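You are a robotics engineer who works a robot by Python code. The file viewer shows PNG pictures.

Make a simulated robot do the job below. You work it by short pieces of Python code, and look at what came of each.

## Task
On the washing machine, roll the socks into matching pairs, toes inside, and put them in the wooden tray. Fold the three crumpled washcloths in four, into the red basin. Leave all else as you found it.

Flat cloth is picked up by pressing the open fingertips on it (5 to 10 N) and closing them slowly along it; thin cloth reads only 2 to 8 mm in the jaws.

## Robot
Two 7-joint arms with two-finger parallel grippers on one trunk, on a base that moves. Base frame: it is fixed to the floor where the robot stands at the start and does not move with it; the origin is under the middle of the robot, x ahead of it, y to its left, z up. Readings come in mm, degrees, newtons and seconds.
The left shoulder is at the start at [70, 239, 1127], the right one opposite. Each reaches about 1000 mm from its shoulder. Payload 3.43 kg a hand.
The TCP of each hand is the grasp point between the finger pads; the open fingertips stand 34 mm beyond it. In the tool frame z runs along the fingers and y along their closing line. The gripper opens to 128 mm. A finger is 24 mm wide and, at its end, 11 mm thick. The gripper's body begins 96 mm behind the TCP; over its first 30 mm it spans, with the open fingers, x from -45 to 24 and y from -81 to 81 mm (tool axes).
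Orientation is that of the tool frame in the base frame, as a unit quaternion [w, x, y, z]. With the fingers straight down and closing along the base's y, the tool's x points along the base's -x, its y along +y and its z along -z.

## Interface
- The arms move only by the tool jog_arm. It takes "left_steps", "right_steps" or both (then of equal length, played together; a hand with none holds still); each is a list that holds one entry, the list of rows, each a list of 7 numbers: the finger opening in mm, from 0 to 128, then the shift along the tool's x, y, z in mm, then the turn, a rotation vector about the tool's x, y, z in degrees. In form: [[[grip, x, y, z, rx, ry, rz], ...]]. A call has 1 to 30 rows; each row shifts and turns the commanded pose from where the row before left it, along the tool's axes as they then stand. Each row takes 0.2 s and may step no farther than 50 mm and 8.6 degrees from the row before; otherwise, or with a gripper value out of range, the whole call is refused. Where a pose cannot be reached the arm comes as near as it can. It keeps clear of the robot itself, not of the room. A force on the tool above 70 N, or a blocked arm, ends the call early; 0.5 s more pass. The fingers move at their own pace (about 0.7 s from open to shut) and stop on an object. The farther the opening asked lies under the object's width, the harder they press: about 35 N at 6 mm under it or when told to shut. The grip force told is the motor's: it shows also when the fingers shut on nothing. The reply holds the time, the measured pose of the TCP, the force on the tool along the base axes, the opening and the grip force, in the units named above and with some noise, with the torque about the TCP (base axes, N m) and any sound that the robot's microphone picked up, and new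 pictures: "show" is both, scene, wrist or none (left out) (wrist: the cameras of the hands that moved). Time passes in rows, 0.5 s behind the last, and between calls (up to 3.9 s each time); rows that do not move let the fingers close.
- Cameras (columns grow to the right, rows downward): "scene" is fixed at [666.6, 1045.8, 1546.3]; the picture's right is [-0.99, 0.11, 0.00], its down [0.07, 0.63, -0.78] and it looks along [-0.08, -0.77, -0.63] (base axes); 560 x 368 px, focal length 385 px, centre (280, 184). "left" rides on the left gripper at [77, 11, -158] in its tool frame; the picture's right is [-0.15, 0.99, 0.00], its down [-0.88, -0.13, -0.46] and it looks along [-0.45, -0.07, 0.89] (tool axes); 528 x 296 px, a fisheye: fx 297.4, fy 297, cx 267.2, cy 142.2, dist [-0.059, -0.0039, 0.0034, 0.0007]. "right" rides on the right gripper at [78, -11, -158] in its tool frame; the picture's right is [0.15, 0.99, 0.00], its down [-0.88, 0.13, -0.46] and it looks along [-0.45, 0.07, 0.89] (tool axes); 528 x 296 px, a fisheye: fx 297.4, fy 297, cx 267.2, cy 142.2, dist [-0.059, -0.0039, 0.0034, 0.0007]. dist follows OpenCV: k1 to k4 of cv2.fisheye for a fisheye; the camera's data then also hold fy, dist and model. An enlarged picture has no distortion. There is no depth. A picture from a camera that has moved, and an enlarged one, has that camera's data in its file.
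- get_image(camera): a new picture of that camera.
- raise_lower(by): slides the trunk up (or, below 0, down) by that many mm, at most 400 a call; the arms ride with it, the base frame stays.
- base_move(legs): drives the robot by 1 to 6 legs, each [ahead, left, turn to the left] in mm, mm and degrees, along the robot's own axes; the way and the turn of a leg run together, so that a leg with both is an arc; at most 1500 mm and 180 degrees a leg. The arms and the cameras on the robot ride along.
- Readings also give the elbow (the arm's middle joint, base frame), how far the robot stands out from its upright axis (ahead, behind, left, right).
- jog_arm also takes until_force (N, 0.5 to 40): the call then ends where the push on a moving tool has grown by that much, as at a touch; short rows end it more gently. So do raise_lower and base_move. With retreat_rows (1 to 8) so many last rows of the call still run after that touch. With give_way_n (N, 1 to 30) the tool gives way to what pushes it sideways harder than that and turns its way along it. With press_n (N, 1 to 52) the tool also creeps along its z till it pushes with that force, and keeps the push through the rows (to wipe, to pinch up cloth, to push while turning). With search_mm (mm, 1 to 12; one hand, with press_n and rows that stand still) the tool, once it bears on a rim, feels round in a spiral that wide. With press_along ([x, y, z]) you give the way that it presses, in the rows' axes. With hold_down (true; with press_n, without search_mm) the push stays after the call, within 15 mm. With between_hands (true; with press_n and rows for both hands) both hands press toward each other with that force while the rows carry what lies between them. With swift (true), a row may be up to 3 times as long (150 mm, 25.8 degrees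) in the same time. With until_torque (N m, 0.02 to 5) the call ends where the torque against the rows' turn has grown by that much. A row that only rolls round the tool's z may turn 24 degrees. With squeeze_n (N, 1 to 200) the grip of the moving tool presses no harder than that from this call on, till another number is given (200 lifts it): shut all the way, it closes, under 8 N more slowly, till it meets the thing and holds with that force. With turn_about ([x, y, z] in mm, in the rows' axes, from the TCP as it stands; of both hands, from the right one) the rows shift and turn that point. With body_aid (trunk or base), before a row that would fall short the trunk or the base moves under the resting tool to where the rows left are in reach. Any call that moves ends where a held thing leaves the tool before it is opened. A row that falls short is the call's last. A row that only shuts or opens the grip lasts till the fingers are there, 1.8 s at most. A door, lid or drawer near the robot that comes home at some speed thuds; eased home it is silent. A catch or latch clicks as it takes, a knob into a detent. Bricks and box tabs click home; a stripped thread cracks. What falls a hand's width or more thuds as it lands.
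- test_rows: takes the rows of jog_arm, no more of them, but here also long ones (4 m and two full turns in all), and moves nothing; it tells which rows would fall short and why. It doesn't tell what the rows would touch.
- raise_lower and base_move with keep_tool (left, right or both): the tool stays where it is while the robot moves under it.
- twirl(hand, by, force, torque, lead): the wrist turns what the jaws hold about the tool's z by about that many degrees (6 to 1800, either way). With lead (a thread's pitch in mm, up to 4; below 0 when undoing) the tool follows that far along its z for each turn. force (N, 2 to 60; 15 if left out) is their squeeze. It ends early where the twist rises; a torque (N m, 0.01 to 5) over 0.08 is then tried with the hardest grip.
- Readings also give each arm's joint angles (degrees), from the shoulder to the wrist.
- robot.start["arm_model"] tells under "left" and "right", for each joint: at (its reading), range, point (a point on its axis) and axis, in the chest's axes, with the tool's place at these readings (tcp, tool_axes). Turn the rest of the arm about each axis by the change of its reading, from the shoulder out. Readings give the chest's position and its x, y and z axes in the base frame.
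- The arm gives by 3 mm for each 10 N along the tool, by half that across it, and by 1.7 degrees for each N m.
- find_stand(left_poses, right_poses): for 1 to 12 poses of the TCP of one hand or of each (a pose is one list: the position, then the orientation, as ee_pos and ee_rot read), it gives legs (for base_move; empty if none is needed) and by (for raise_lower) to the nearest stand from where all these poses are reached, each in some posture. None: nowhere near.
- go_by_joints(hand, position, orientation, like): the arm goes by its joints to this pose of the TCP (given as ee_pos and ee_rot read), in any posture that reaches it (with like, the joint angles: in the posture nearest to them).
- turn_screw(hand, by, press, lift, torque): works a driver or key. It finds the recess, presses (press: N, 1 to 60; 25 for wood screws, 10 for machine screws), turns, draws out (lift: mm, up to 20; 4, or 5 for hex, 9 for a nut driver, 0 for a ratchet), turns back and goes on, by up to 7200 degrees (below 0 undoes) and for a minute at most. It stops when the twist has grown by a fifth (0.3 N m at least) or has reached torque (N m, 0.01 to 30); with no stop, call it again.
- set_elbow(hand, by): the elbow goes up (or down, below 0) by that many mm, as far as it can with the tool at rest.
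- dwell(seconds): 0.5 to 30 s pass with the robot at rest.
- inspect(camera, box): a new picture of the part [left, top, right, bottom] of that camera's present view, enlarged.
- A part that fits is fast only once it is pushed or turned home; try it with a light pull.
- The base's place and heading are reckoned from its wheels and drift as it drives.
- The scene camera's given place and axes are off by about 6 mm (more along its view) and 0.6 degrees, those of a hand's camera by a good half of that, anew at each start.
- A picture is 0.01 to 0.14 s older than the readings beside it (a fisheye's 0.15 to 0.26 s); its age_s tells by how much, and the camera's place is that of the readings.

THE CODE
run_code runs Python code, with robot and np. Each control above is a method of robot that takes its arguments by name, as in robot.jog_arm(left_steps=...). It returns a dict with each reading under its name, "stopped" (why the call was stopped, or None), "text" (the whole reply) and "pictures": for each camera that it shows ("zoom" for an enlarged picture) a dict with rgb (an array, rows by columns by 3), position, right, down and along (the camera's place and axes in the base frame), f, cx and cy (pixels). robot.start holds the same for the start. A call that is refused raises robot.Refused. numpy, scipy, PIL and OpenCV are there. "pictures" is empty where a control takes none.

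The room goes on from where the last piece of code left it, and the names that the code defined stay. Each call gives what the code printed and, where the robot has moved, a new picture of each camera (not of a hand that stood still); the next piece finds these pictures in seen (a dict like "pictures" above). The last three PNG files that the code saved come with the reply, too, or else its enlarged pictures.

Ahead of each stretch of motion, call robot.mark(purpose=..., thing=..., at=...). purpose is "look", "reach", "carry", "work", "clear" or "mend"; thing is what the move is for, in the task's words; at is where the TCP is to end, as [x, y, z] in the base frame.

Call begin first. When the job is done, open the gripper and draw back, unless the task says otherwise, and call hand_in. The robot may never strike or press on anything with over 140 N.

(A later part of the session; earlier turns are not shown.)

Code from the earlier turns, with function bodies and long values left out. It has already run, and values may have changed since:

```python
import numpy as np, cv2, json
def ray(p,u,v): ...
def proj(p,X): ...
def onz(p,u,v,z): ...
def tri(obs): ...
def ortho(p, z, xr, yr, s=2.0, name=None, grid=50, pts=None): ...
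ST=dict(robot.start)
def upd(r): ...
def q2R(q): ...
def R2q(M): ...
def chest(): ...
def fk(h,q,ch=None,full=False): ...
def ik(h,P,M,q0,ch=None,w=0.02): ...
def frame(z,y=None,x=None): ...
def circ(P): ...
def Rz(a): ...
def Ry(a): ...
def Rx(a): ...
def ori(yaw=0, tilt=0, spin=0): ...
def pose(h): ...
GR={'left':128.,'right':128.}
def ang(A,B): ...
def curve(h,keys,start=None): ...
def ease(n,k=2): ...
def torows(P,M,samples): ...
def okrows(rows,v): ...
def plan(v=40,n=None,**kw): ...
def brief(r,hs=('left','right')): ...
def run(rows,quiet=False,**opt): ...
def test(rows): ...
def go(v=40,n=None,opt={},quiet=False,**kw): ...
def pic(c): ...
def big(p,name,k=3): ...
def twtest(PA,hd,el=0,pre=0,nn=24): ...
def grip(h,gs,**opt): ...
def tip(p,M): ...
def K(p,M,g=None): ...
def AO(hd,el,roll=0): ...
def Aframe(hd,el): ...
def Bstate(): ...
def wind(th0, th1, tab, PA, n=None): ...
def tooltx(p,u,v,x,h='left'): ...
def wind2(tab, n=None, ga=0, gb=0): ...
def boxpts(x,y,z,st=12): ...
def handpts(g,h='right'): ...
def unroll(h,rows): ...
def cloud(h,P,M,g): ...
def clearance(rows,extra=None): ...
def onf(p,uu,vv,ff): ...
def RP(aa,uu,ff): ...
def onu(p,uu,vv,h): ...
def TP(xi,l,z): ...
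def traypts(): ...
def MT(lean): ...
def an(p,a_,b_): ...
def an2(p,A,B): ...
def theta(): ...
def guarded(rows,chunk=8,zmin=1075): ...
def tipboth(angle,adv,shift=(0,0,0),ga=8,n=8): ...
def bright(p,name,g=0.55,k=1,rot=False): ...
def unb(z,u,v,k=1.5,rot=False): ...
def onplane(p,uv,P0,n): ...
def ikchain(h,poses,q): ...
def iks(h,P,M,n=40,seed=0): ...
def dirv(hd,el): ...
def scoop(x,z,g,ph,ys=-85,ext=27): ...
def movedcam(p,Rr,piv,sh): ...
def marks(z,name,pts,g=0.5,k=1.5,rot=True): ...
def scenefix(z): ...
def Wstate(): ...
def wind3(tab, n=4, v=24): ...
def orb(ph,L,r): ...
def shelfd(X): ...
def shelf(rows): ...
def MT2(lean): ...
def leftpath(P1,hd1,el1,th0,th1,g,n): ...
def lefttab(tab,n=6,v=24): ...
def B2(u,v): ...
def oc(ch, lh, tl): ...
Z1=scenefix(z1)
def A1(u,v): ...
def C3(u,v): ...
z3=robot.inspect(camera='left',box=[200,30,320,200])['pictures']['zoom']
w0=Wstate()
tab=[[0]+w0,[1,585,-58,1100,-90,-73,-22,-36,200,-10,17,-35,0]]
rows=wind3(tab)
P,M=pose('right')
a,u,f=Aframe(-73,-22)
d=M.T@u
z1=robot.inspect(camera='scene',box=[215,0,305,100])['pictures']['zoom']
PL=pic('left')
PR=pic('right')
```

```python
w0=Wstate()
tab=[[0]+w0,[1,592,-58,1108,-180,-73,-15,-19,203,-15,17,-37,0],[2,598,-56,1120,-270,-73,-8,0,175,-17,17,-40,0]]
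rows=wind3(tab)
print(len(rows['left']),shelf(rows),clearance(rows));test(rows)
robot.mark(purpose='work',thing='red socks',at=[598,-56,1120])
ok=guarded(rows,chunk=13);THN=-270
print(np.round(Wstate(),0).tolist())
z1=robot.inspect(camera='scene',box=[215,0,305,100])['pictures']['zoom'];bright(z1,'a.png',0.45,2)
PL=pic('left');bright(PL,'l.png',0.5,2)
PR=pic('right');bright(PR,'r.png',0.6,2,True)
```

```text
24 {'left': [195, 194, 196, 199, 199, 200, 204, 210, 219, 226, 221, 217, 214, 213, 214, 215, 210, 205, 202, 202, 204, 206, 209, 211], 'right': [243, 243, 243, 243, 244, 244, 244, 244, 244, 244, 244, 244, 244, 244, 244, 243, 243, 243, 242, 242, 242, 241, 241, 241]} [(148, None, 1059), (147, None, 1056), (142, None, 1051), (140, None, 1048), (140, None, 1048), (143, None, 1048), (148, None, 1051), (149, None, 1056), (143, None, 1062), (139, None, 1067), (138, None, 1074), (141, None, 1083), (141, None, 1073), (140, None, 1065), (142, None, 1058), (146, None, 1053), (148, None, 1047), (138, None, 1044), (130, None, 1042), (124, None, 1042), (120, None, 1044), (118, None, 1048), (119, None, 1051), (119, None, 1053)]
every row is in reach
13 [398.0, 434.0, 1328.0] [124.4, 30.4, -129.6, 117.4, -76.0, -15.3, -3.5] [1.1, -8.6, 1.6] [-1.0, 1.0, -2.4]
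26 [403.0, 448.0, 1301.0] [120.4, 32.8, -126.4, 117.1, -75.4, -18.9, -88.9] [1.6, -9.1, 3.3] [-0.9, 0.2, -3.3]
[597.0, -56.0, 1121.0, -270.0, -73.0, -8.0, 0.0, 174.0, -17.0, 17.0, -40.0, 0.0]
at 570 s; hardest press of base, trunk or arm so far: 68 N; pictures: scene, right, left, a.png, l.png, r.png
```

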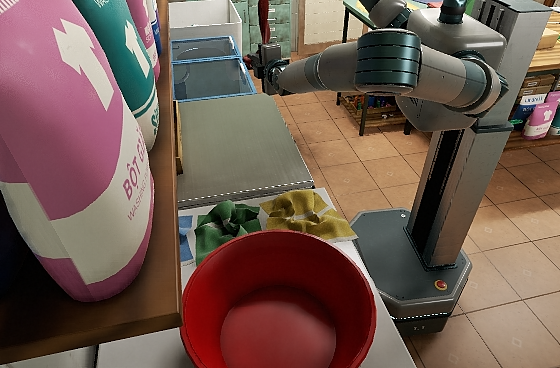

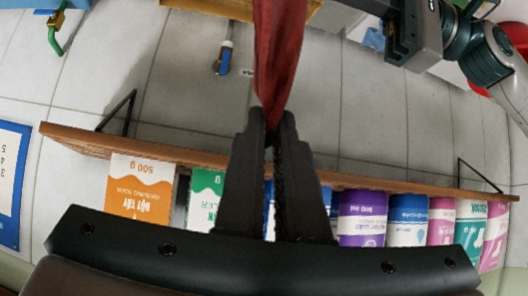

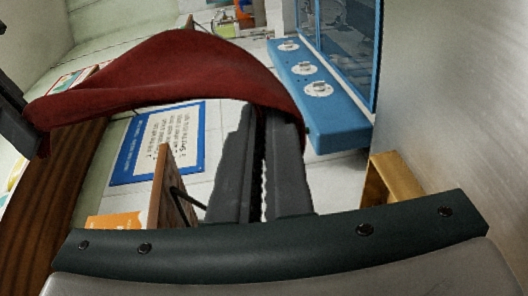

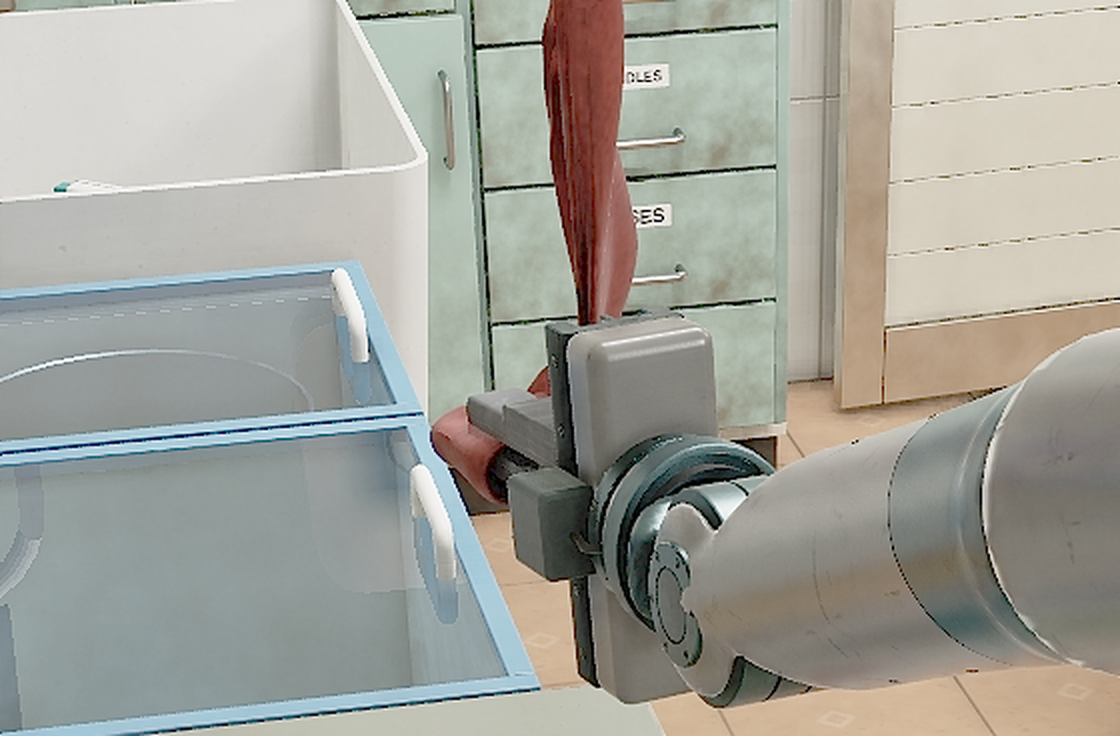

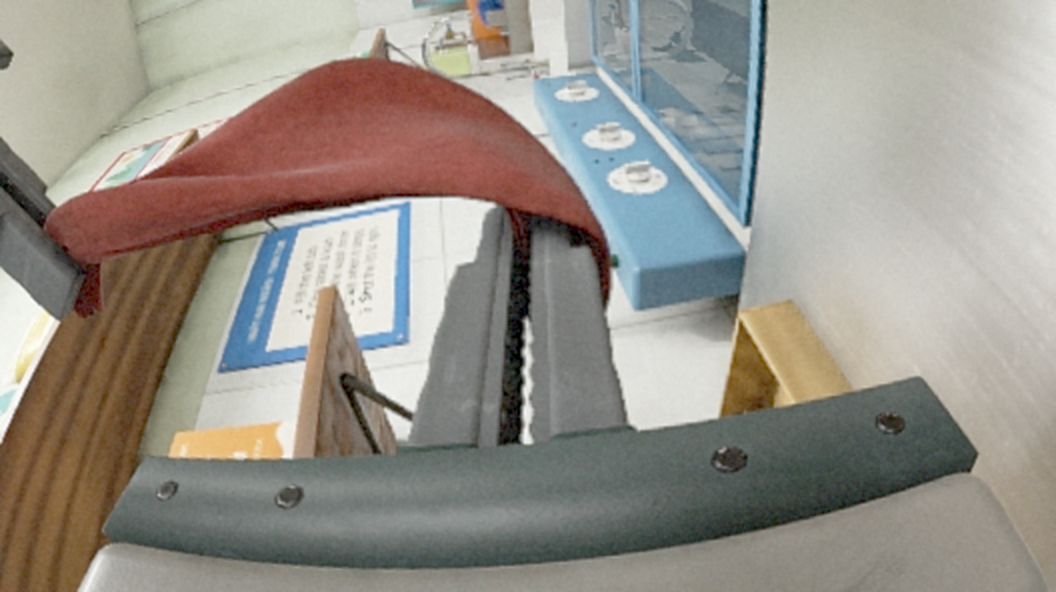

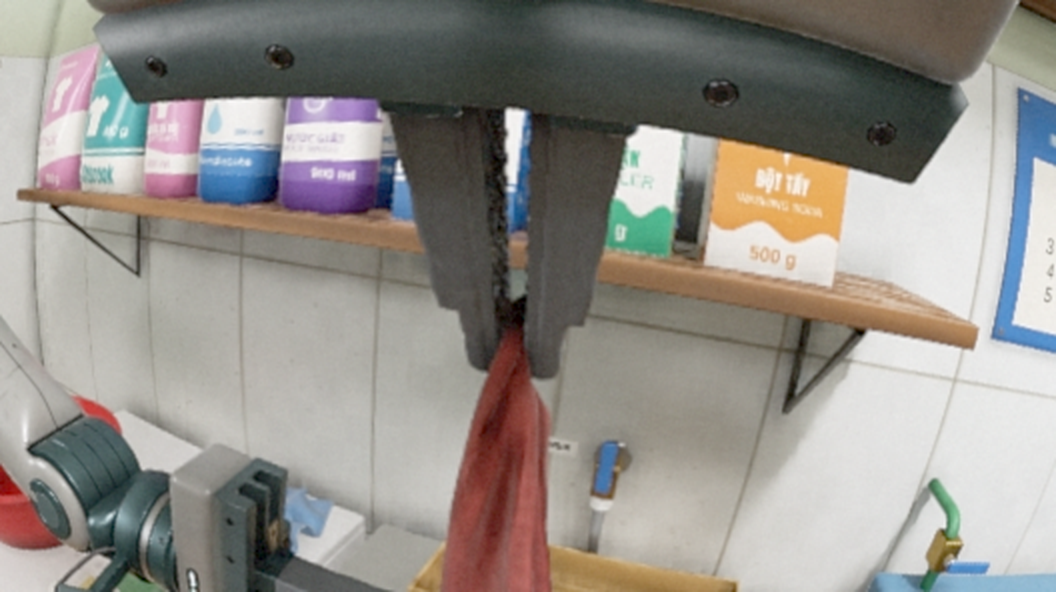

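```python
z3=robot.inspect(camera='left',box=[180,20,330,180])['pictures']['zoom'];bright(z3,'c.png',0.42,1.8)
P,M=pose('left')
pts=[(f'{zz}',P+M@np.array([15,yy,zz])) for zz in(-10,0,10,20,30) for yy in (-16,18)]
marks(z3,'c.png',pts,0.42,1.8,False)
z1=robot.inspect(camera='scene',box=[230,35,280,80])['pictures']['zoom'];bright(z1,'a.png',0.42,2)
z2=robot.inspect(camera='right',box=[200,0,400,80])['pictures']['zoom'];bright(z2,'b.png',0.7,1.5,True)
```

```text
at 570 s; hardest press of base, trunk or arm so far: 68 N; pictures: c.png, a.png, b.png
```

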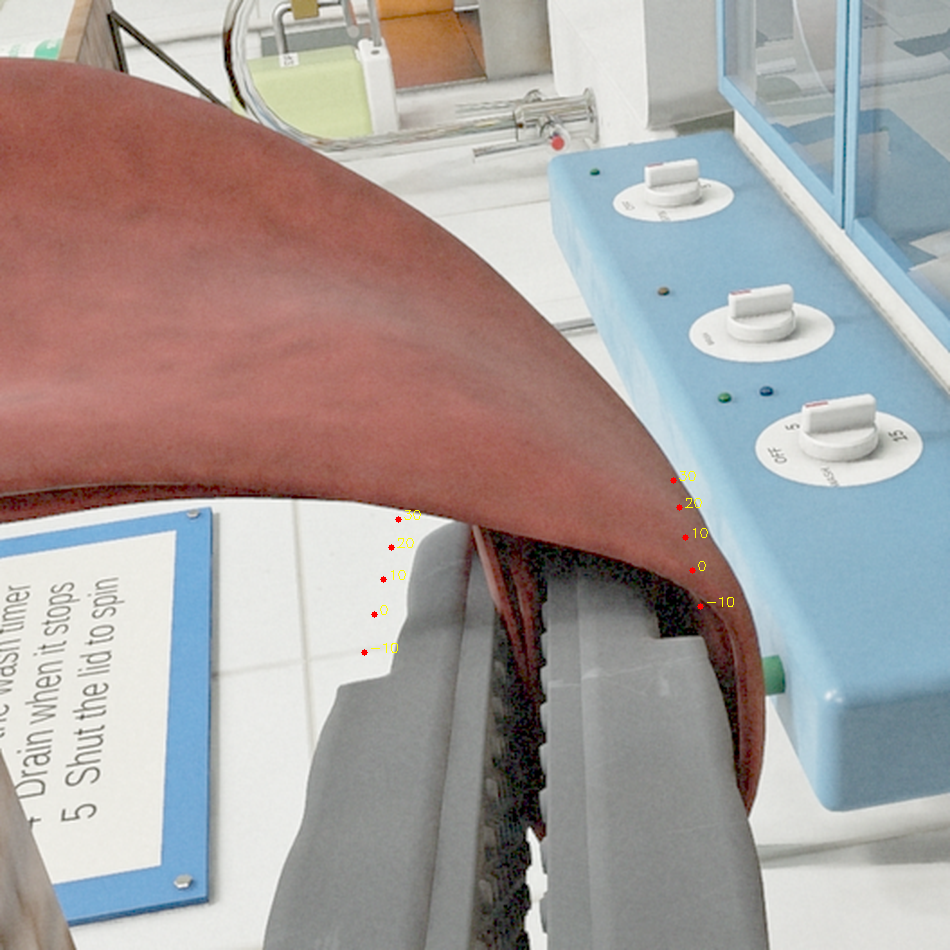

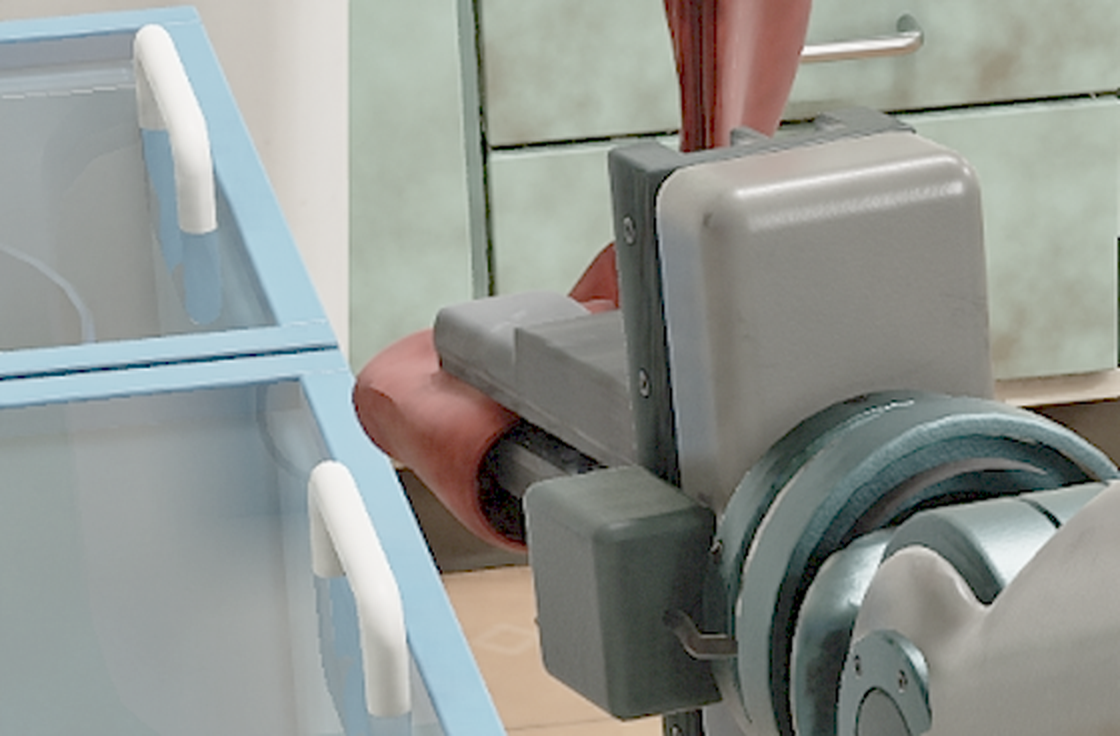

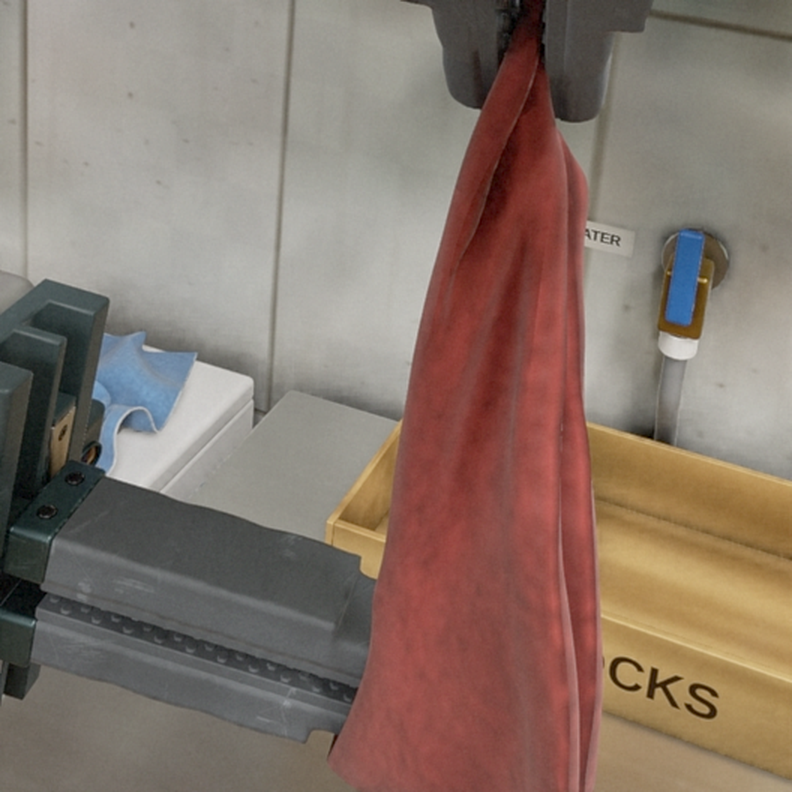

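```python
w0=Wstate()
tab=[[0]+w0,[0.35,600,-55,1125,-290,-73,-7,-24,161,-22,17,-42,0],[1,604,-54,1135,-360,-73,-4,-14,139,-22,17,-45,0]]
rows=wind3(tab)
print(len(rows['left']),shelf(rows),clearance(rows));test(rows)
robot.mark(purpose='work',thing='red socks',at=[604,-54,1135])
ok=guarded(rows,chunk=30);THN=-360
print(np.round(Wstate(),0).tolist())
z1=robot.inspect(camera='scene',box=[215,0,305,100])['pictures']['zoom'];bright(z1,'a.png',0.45,2)
PL=pic('left');bright(PL,'l.png',0.5,2,True)
z2=robot.inspect(camera='right',box=[190,0,390,110])['pictures']['zoom'];bright(z2,'b.png',0.7,1.5,True)
```

```text
18 {'left': [211, 213, 215, 218, 222, 226, 230, 231, 230, 227, 219, 212, 205, 200, 196, 193, 191, 191], 'right': [242, 243, 245, 247, 248, 248, 248, 248, 248, 247, 247, 246, 246, 246, 245, 244, 244, 244]} [(117, None, 1054), (113, None, 1054), (108, None, 1053), (103, None, 1053), (99, None, 1052), (96, None, 1053), (92, None, 1053), (89, None, 1055), (85, None, 1057), (82, None, 1055), (81, None, 1050), (82, None, 1045), (86, None, 1041), (92, None, 1039), (99, None, 1039), (106, None, 1041), (109, None, 1043), (110, None, 1045)]
every row is in reach
30 [398.0, 423.0, 1336.0] [125.7, 28.6, -135.6, 116.1, -78.3, -31.4, -173.0] [1.2, -9.1, 2.9] [-0.4, 0.9, -2.6]
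[604.0, -54.0, 1135.0, -360.0, -73.0, -4.0, -13.0, 139.0, -21.0, 17.0, -45.0, -0.0]
at 575 s; hardest press of base, trunk or arm so far: 68 N; pictures: scene, right, left, a.png, l.png, b.png
```

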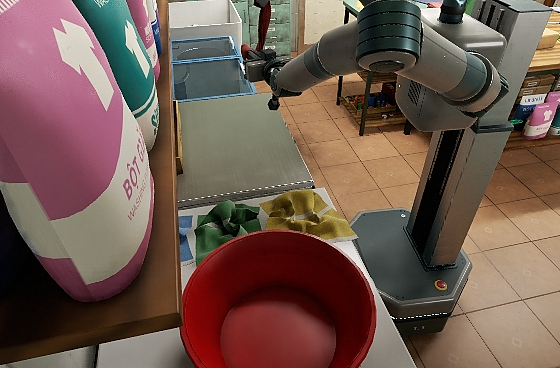

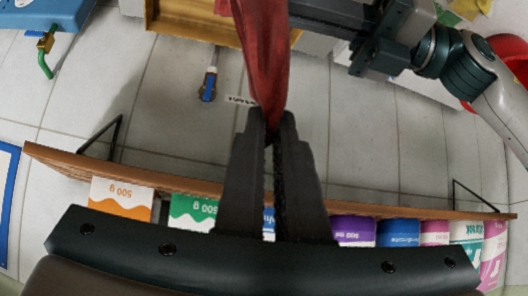

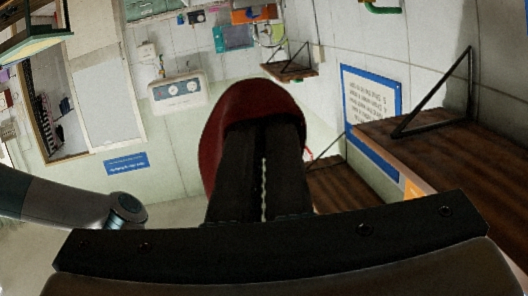

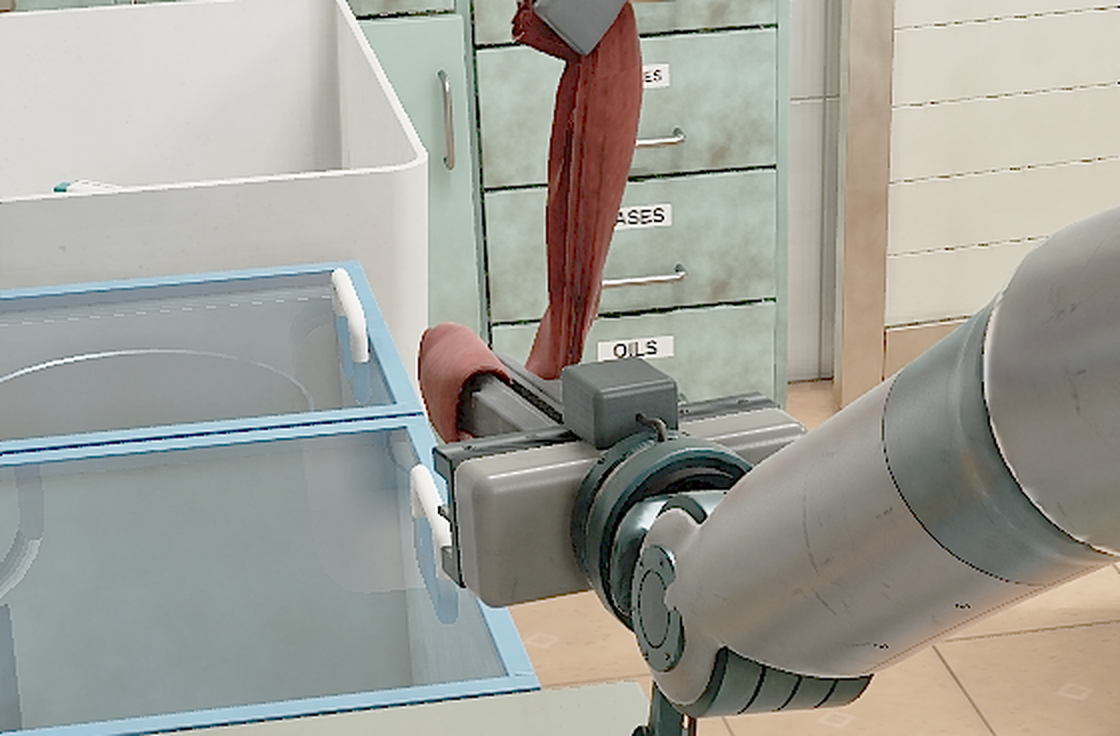

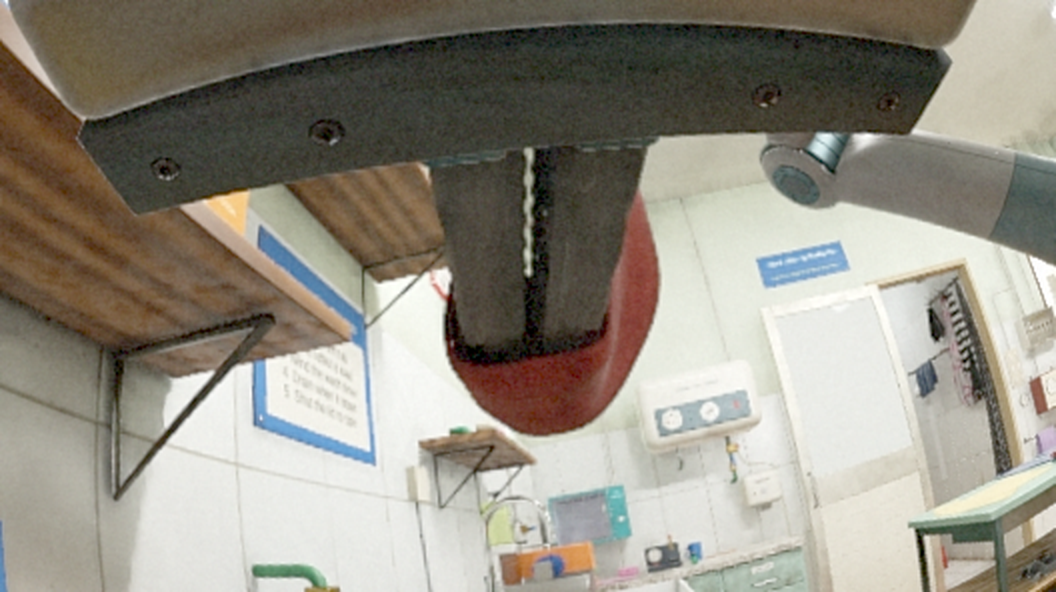

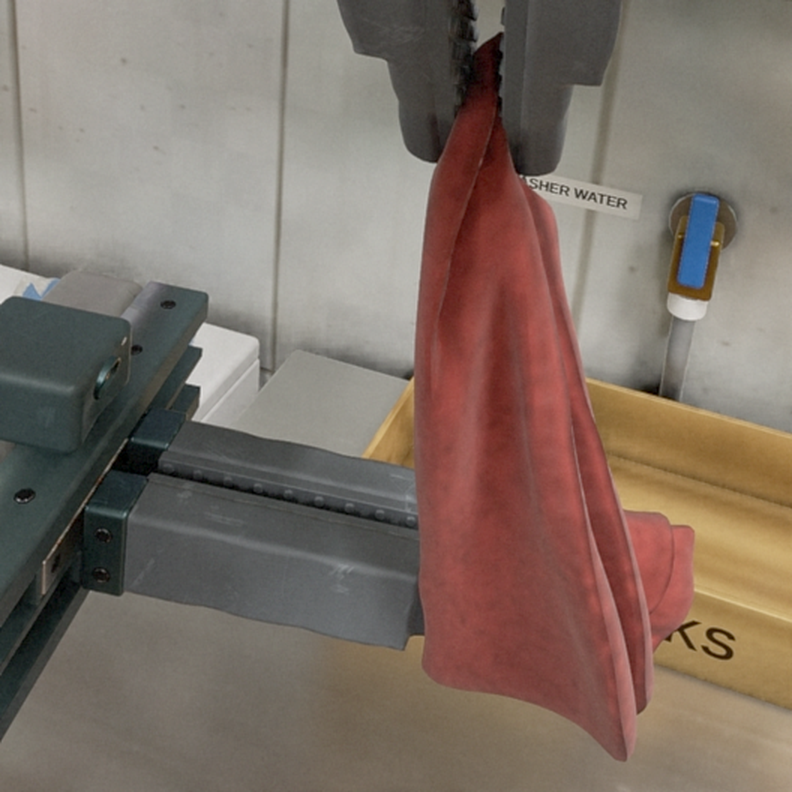

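```python
w0=Wstate()
tab=[[0]+w0]
for w,ph,L,aa,eb,zA in [(0.17,22,118,-5,-50,1130),(0.33,45,109,4,-57,1124),(0.55,75,96,12,-68,1116),(0.76,105,83,18,-78,1110),(1,140,67,23,-86,1105)]:
    uu,ff=orb(ph,L,22);tab.append([w,604,-54,zA,-360,-73,-4,aa,uu,ff,17,eb,0])
print(np.round(tab,0))
rows=wind3(tab,v=20)
print(len(rows['left']),shelf(rows),clearance(rows));test(rows)
```

```text
[[ 0.000e+00  6.040e+02 -5.400e+01  1.135e+03 -3.600e+02 -7.300e+01
  -4.000e+00 -1.300e+01  1.390e+02 -2.100e+01  1.700e+01 -4.500e+01
  -0.000e+00]
 [ 0.000e+00  6.040e+02 -5.400e+01  1.130e+03 -3.600e+02 -7.300e+01
  -4.000e+00 -5.000e+00  1.290e+02  2.800e+01  1.700e+01 -5.000e+01
   0.000e+00]
 [ 0.000e+00  6.040e+02 -5.400e+01  1.124e+03 -3.600e+02 -7.300e+01
  -4.000e+00  4.000e+00  1.010e+02  7.000e+01  1.700e+01 -5.700e+01
   0.000e+00]
 [ 1.000e+00  6.040e+02 -5.400e+01  1.116e+03 -3.600e+02 -7.300e+01
  -4.000e+00  1.200e+01  4.900e+01  9.900e+01  1.700e+01 -6.800e+01
   0.000e+00]
 [ 1.000e+00  6.040e+02 -5.400e+01  1.110e+03 -3.600e+02 -7.300e+01
  -4.000e+00  1.800e+01 -3.000e+00  9.700e+01  1.700e+01 -7.800e+01
   0.000e+00]
 [ 1.000e+00  6.040e+02 -5.400e+01  1.105e+03 -3.600e+02 -7.300e+01
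  -4.000e+00  2.300e+01 -4.600e+01  6.800e+01  1.700e+01 -8.600e+01
   0.000e+00]]
17 {'left': [191, 192, 193, 194, 195, 197, 198, 199, 201, 202, 203, 204, 205, 206, 206, 207, 207], 'right': [236, 222, 203, 184, 167, 156, 151, 141, 127, 117, 107, 99, 94, 96, 99, 104, 106]} [(112, None, 1044), (112, None, 1043), (111, None, 1041), (105, None, 1039), (97, None, 1036), (90, None, 1034), (84, None, 1031), (80, None, 1029), (75, None, 1026), (69, None, 1024), (64, None, 1022), (61, None, 1020), (57, None, 1019), (50, None, 1017), (41, None, 1016), (34, None, 1015), (31, None, 1015)]
every row is in reach
at 575 s; hardest press of base, trunk or arm so far: 68 N; pictures: scene
```

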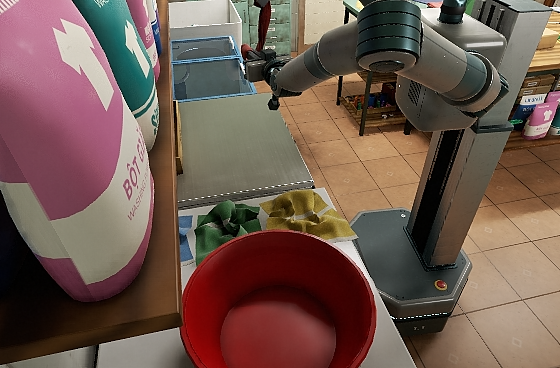

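```python
robot.mark(purpose='work',thing='red socks',at=[676,-57,1092])
ok=guarded(rows,chunk=9)
print(np.round(Wstate(),0).tolist());brief(ST|{'text':''})
z1=robot.inspect(camera='scene',box=[215,20,290,100])['pictures']['zoom'];bright(z1,'a.png',0.45,2)
z3=robot.inspect(camera='left',box=[180,30,380,190])['pictures']['zoom'];bright(z3,'c.png',0.42,1.5,True)
z2=robot.inspect(camera='right',box=[170,0,390,170])['pictures']['zoom'];bright(z2,'b.png',0.7,1.5,True)
```

```text
9 [401.0, 397.0, 1353.0] [127.8, 24.3, -142.4, 116.3, -76.9, -38.3, -172.9] [2.3, -9.3, -0.8] [-0.9, -0.5, 1.1]
18 [405.0, 381.0, 1358.0] [128.3, 21.8, -145.9, 116.3, -76.2, -42.4, -173.1] [1.8, -9.5, -0.9] [0.2, -0.8, 1.0]
[604.0, -54.0, 1104.0, -360.0, -73.0, -4.0, 23.0, -43.0, 67.0, 17.0, -86.0, 0.0]
t=580.7 stopped=None
 left: pos [604.3, -53.6, 1103.7] F [1.8, -9.5, -0.9] grip 4.0/35.0 q [128.3, 21.8, -145.9, 116.3, -76.2, -42.4, -173.1]
 right: pos [671.7, -53.8, 1093.3] F [0.2, -0.8, 1.0] grip 6.9/30.3 q [113.0, 16.8, -96.4, 77.1, -71.5, 92.2, -137.2]
at 581 s; hardest press of base, trunk or arm so far: 68 N; pictures: scene, right, left, a.png, c.png, b.png
```

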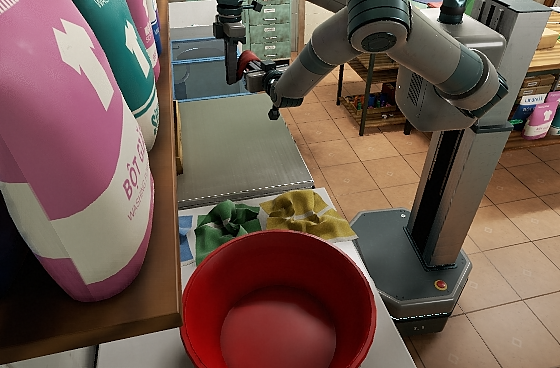

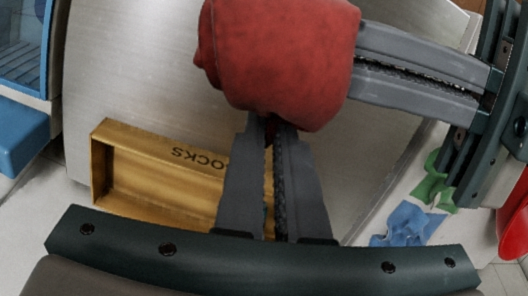

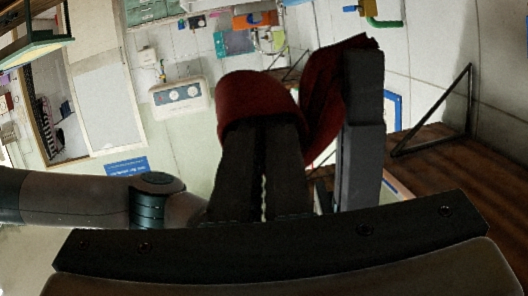

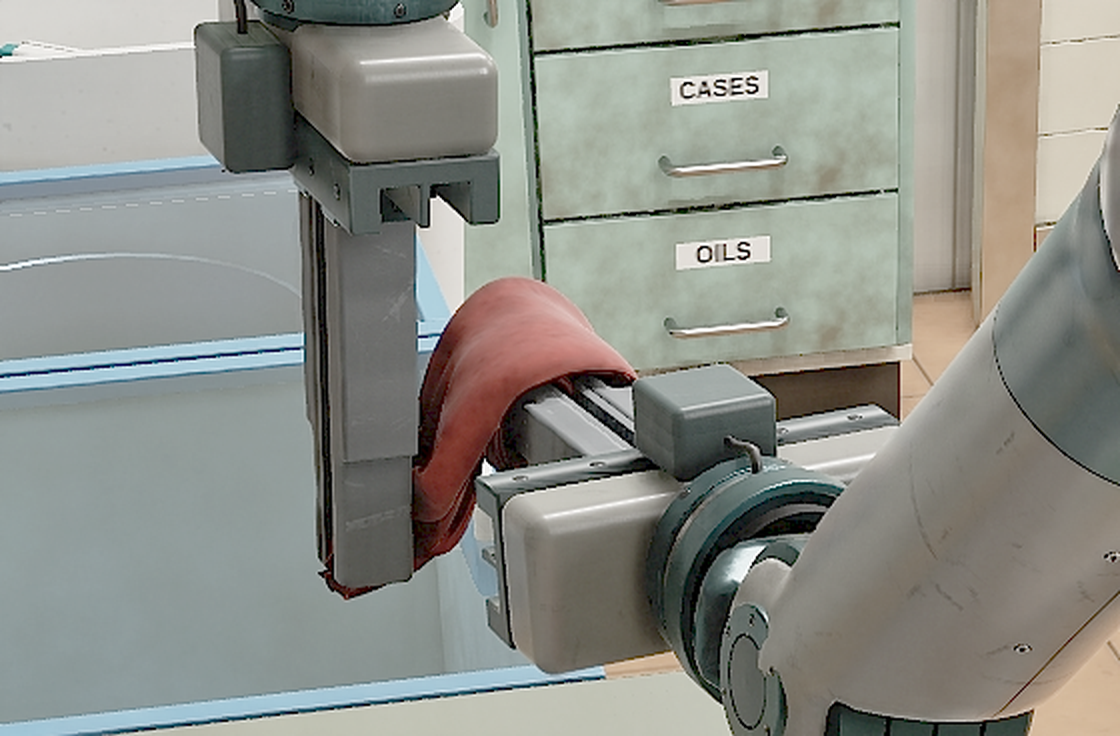

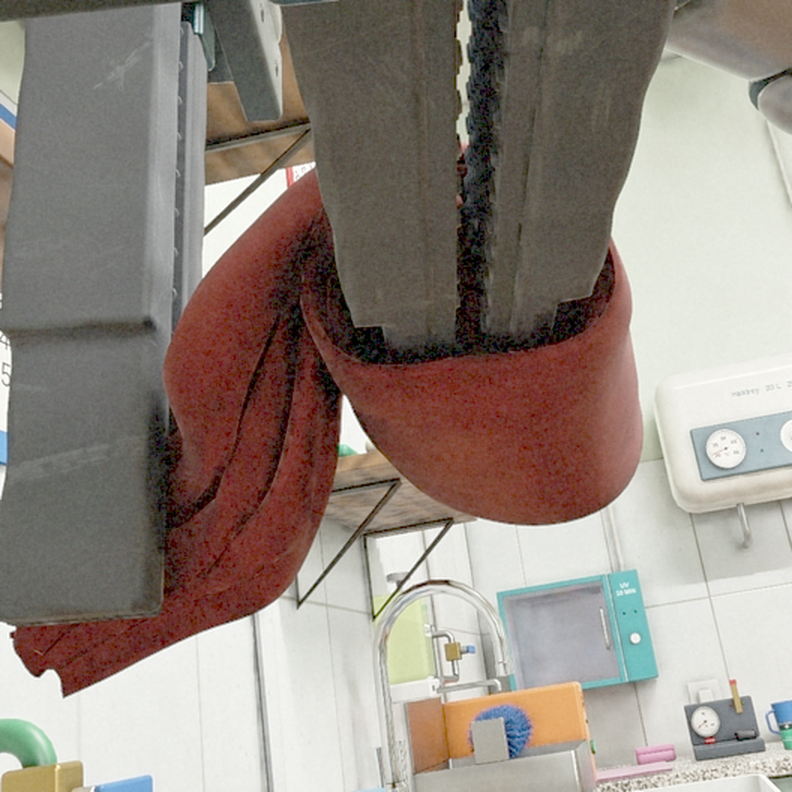

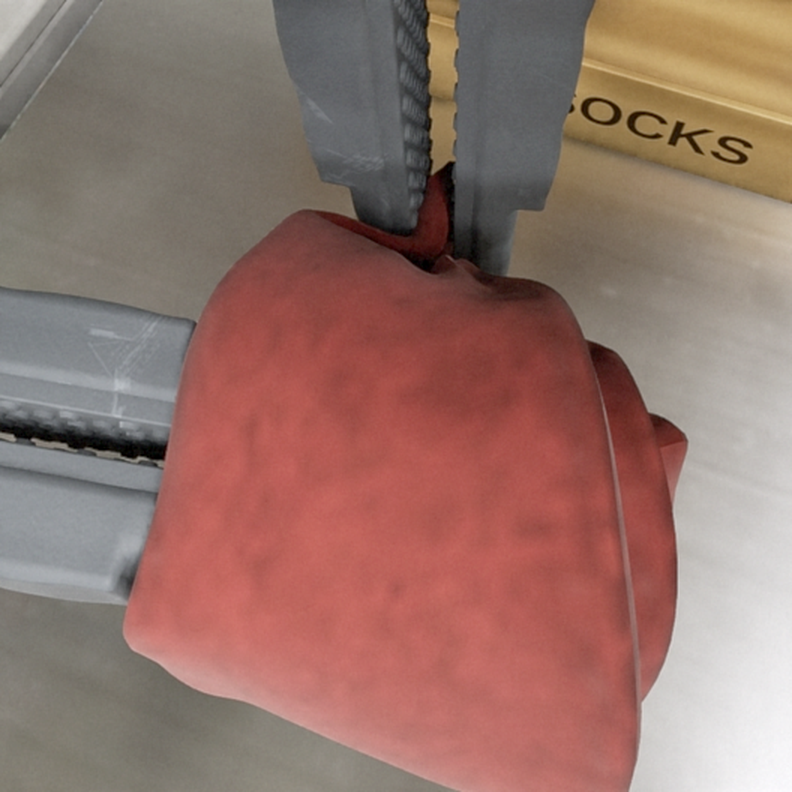

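```python
Pa,Ma=pose('left');a,u,f=Aframe(-73,-4)
MV=frame(-u,x=-a)
print(MV.round(2))
GR['right']=34
rows=plan(26,right=[K(RP(25,-34,90),AO(17,-86,0),36),K(RP(38,20,88),frame(-u,x=-(a*0.5+f*0.87)),60),K(RP(46,66,45),frame(-u,x=-(a*0.9+f*0.44)),90),K(RP(49.5,66,10),MV,100)])
rows['right']=[[34,0,0,0,0,0,0]]*2+rows['right']
print(len(rows['right']),shelf(rows),clearance(rows));test(rows)
```

```text
[[-0.29  0.96 -0.02]
 [ 0.95  0.29  0.07]
 [ 0.07  0.   -1.  ]]
21 {'right': [107, 107, 95, 83, 83, 81, 72, 64, 57, 53, 54, 59, 65, 73, 81, 88, 96, 104, 113, 119, 123]} [(27, None, 1014), (27, None, 1014), (38, None, 1014), (52, None, 1014), (57, None, 1014), (61, None, 1014), (60, None, 1014), (58, None, 1014), (56, None, 1014), (54, None, 1014), (51, None, 1014), (50, None, 1014), (52, None, 1014), (55, None, 1014), (58, None, 1014), (58, None, 1014), (57, None, 1014), (57, None, 1014), (58, None, 1014), (59, None, 1014), (60, None, 1014)]
every row is in reach
at 581 s; hardest press of base, trunk or arm so far: 68 N; pictures: scene
```

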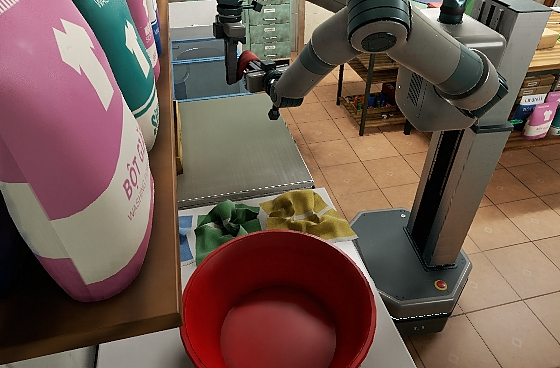

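```python
robot.mark(purpose='reach',thing='red socks',at=list(map(float,RP(49.5,100,10).round())))
r=run(rows)
z1=robot.inspect(camera='scene',box=[215,20,290,100])['pictures']['zoom'];bright(z1,'a.png',0.45,2)
z3=robot.inspect(camera='left',box=[180,10,380,190])['pictures']['zoom'];bright(z3,'c.png',0.42,1.5,True)
z2=robot.inspect(camera='right',box=[150,0,390,200])['pictures']['zoom']
marks(z2,'b.png',[(f'{aa},{ff}',RP(aa,0,ff)) for aa in(0,37,62,80) for ff in(-40,0,40)],0.7,1.6,False)
```

```text
t=585.7 stopped=None
 right: pos [630.8, -105.2, 1198.9] F [-0.2, -0.3, 0.1] grip 99.3/0.0 q [126.4, 21.0, -103.7, 74.5, -54.3, 96.7, -54.5]
  >> right joints allow a turn about the tool's z of: [250.0, -120.0] | hardest press of base, trunk or arm so far: 68 N | stops so far: 2
at 586 s; hardest press of base, trunk or arm so far: 68 N; pictures: scene, right, a.png, c.png, b.png
```

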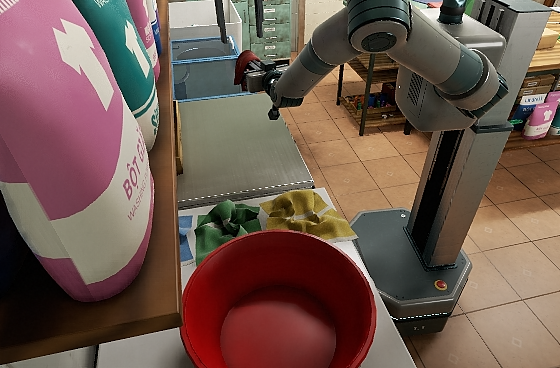

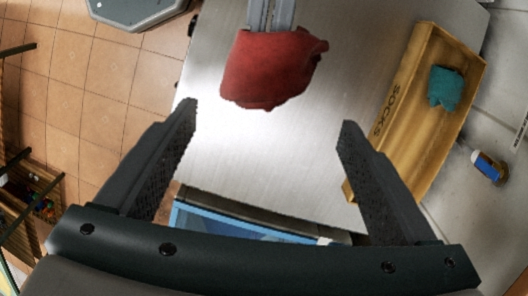

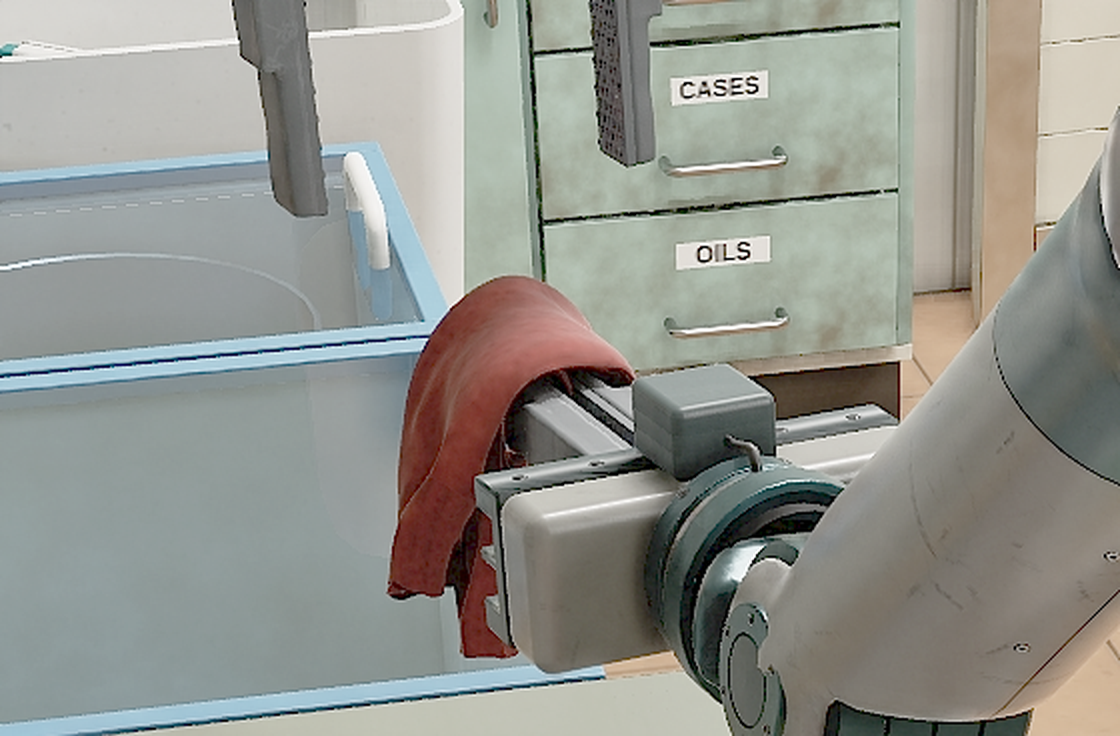

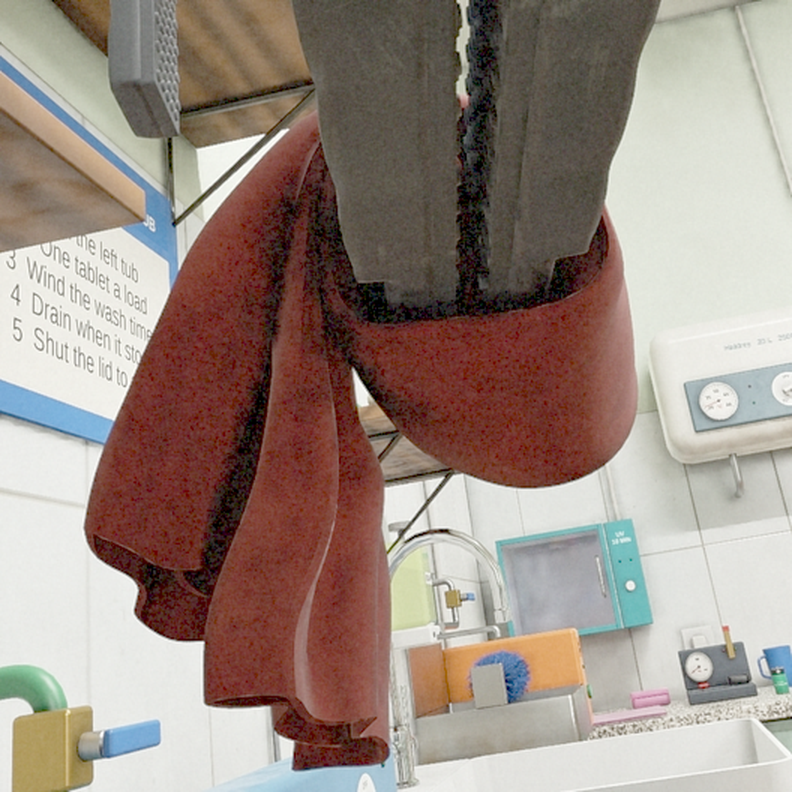

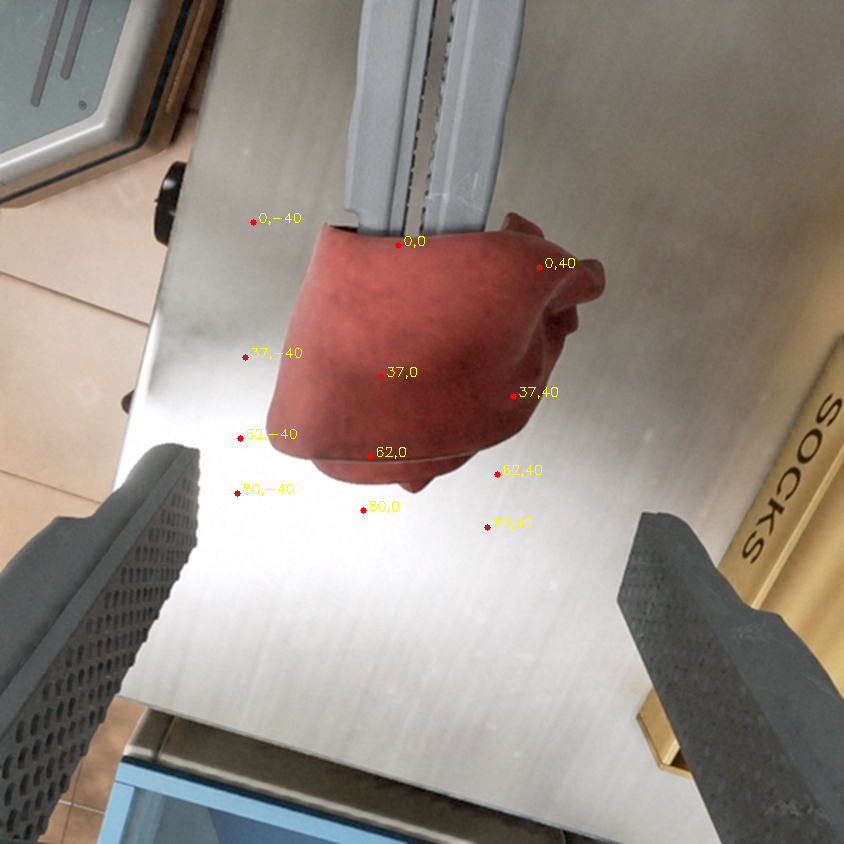

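```python
rows=plan(22,right=[(RP(49,4,8),MV,100)])
print(clearance(rows))
robot.mark(purpose='reach',thing='red socks',at=list(map(float,RP(49,2,2).round())))
r=run(rows,quiet=True)
rows=plan(20,n=5,right=[(RP(49,2,2),MV,0)])
r=run(rows,squeeze_n=25)
r=grip('right',[0])
z1=robot.inspect(camera='scene',box=[215,20,290,100])['pictures']['zoom'];bright(z1,'a.png',0.45,2)
z3=robot.inspect(camera='left',box=[180,10,380,190])['pictures']['zoom'];bright(z3,'c.png',0.42,1.5,True)
z2=robot.inspect(camera='right',box=[170,20,390,200])['pictures']['zoom'];bright(z2,'b.png',0.7,1.5)
```

```text
[(52, None, 1014), (40, None, 1014), (28, None, 1014), (28, None, 1014), (28, None, 1014), (28, None, 1014)]
t=589.1 stopped=None
 right: pos [620.5, -100.0, 1102.7] F [0.6, -0.2, 0.1] grip 48.8/0.1 q [121.7, 24.1, -107.1, 87.1, -58.5, 86.0, -48.7]
  >> right joints allow a turn about the tool's z of: [240.0, -130.0] | hardest press of base, trunk or arm so far: 68 N | stops so far: 2
t=590.2 stopped=None
 right: pos [622.4, -102.1, 1102.3] F [5.1, -5.6, 1.0] grip 19.5/7.1 q [121.7, 24.1, -107.3, 86.8, -58.6, 86.2, -48.7]
  >> right joints allow a turn about the tool's z of: [240.0, -130.0] | hardest press of base, trunk or arm so far: 68 N | stops so far: 2
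at 591 s; hardest press of base, trunk or arm so far: 68 N; pictures: scene, right, a.png, c.png, b.png
```

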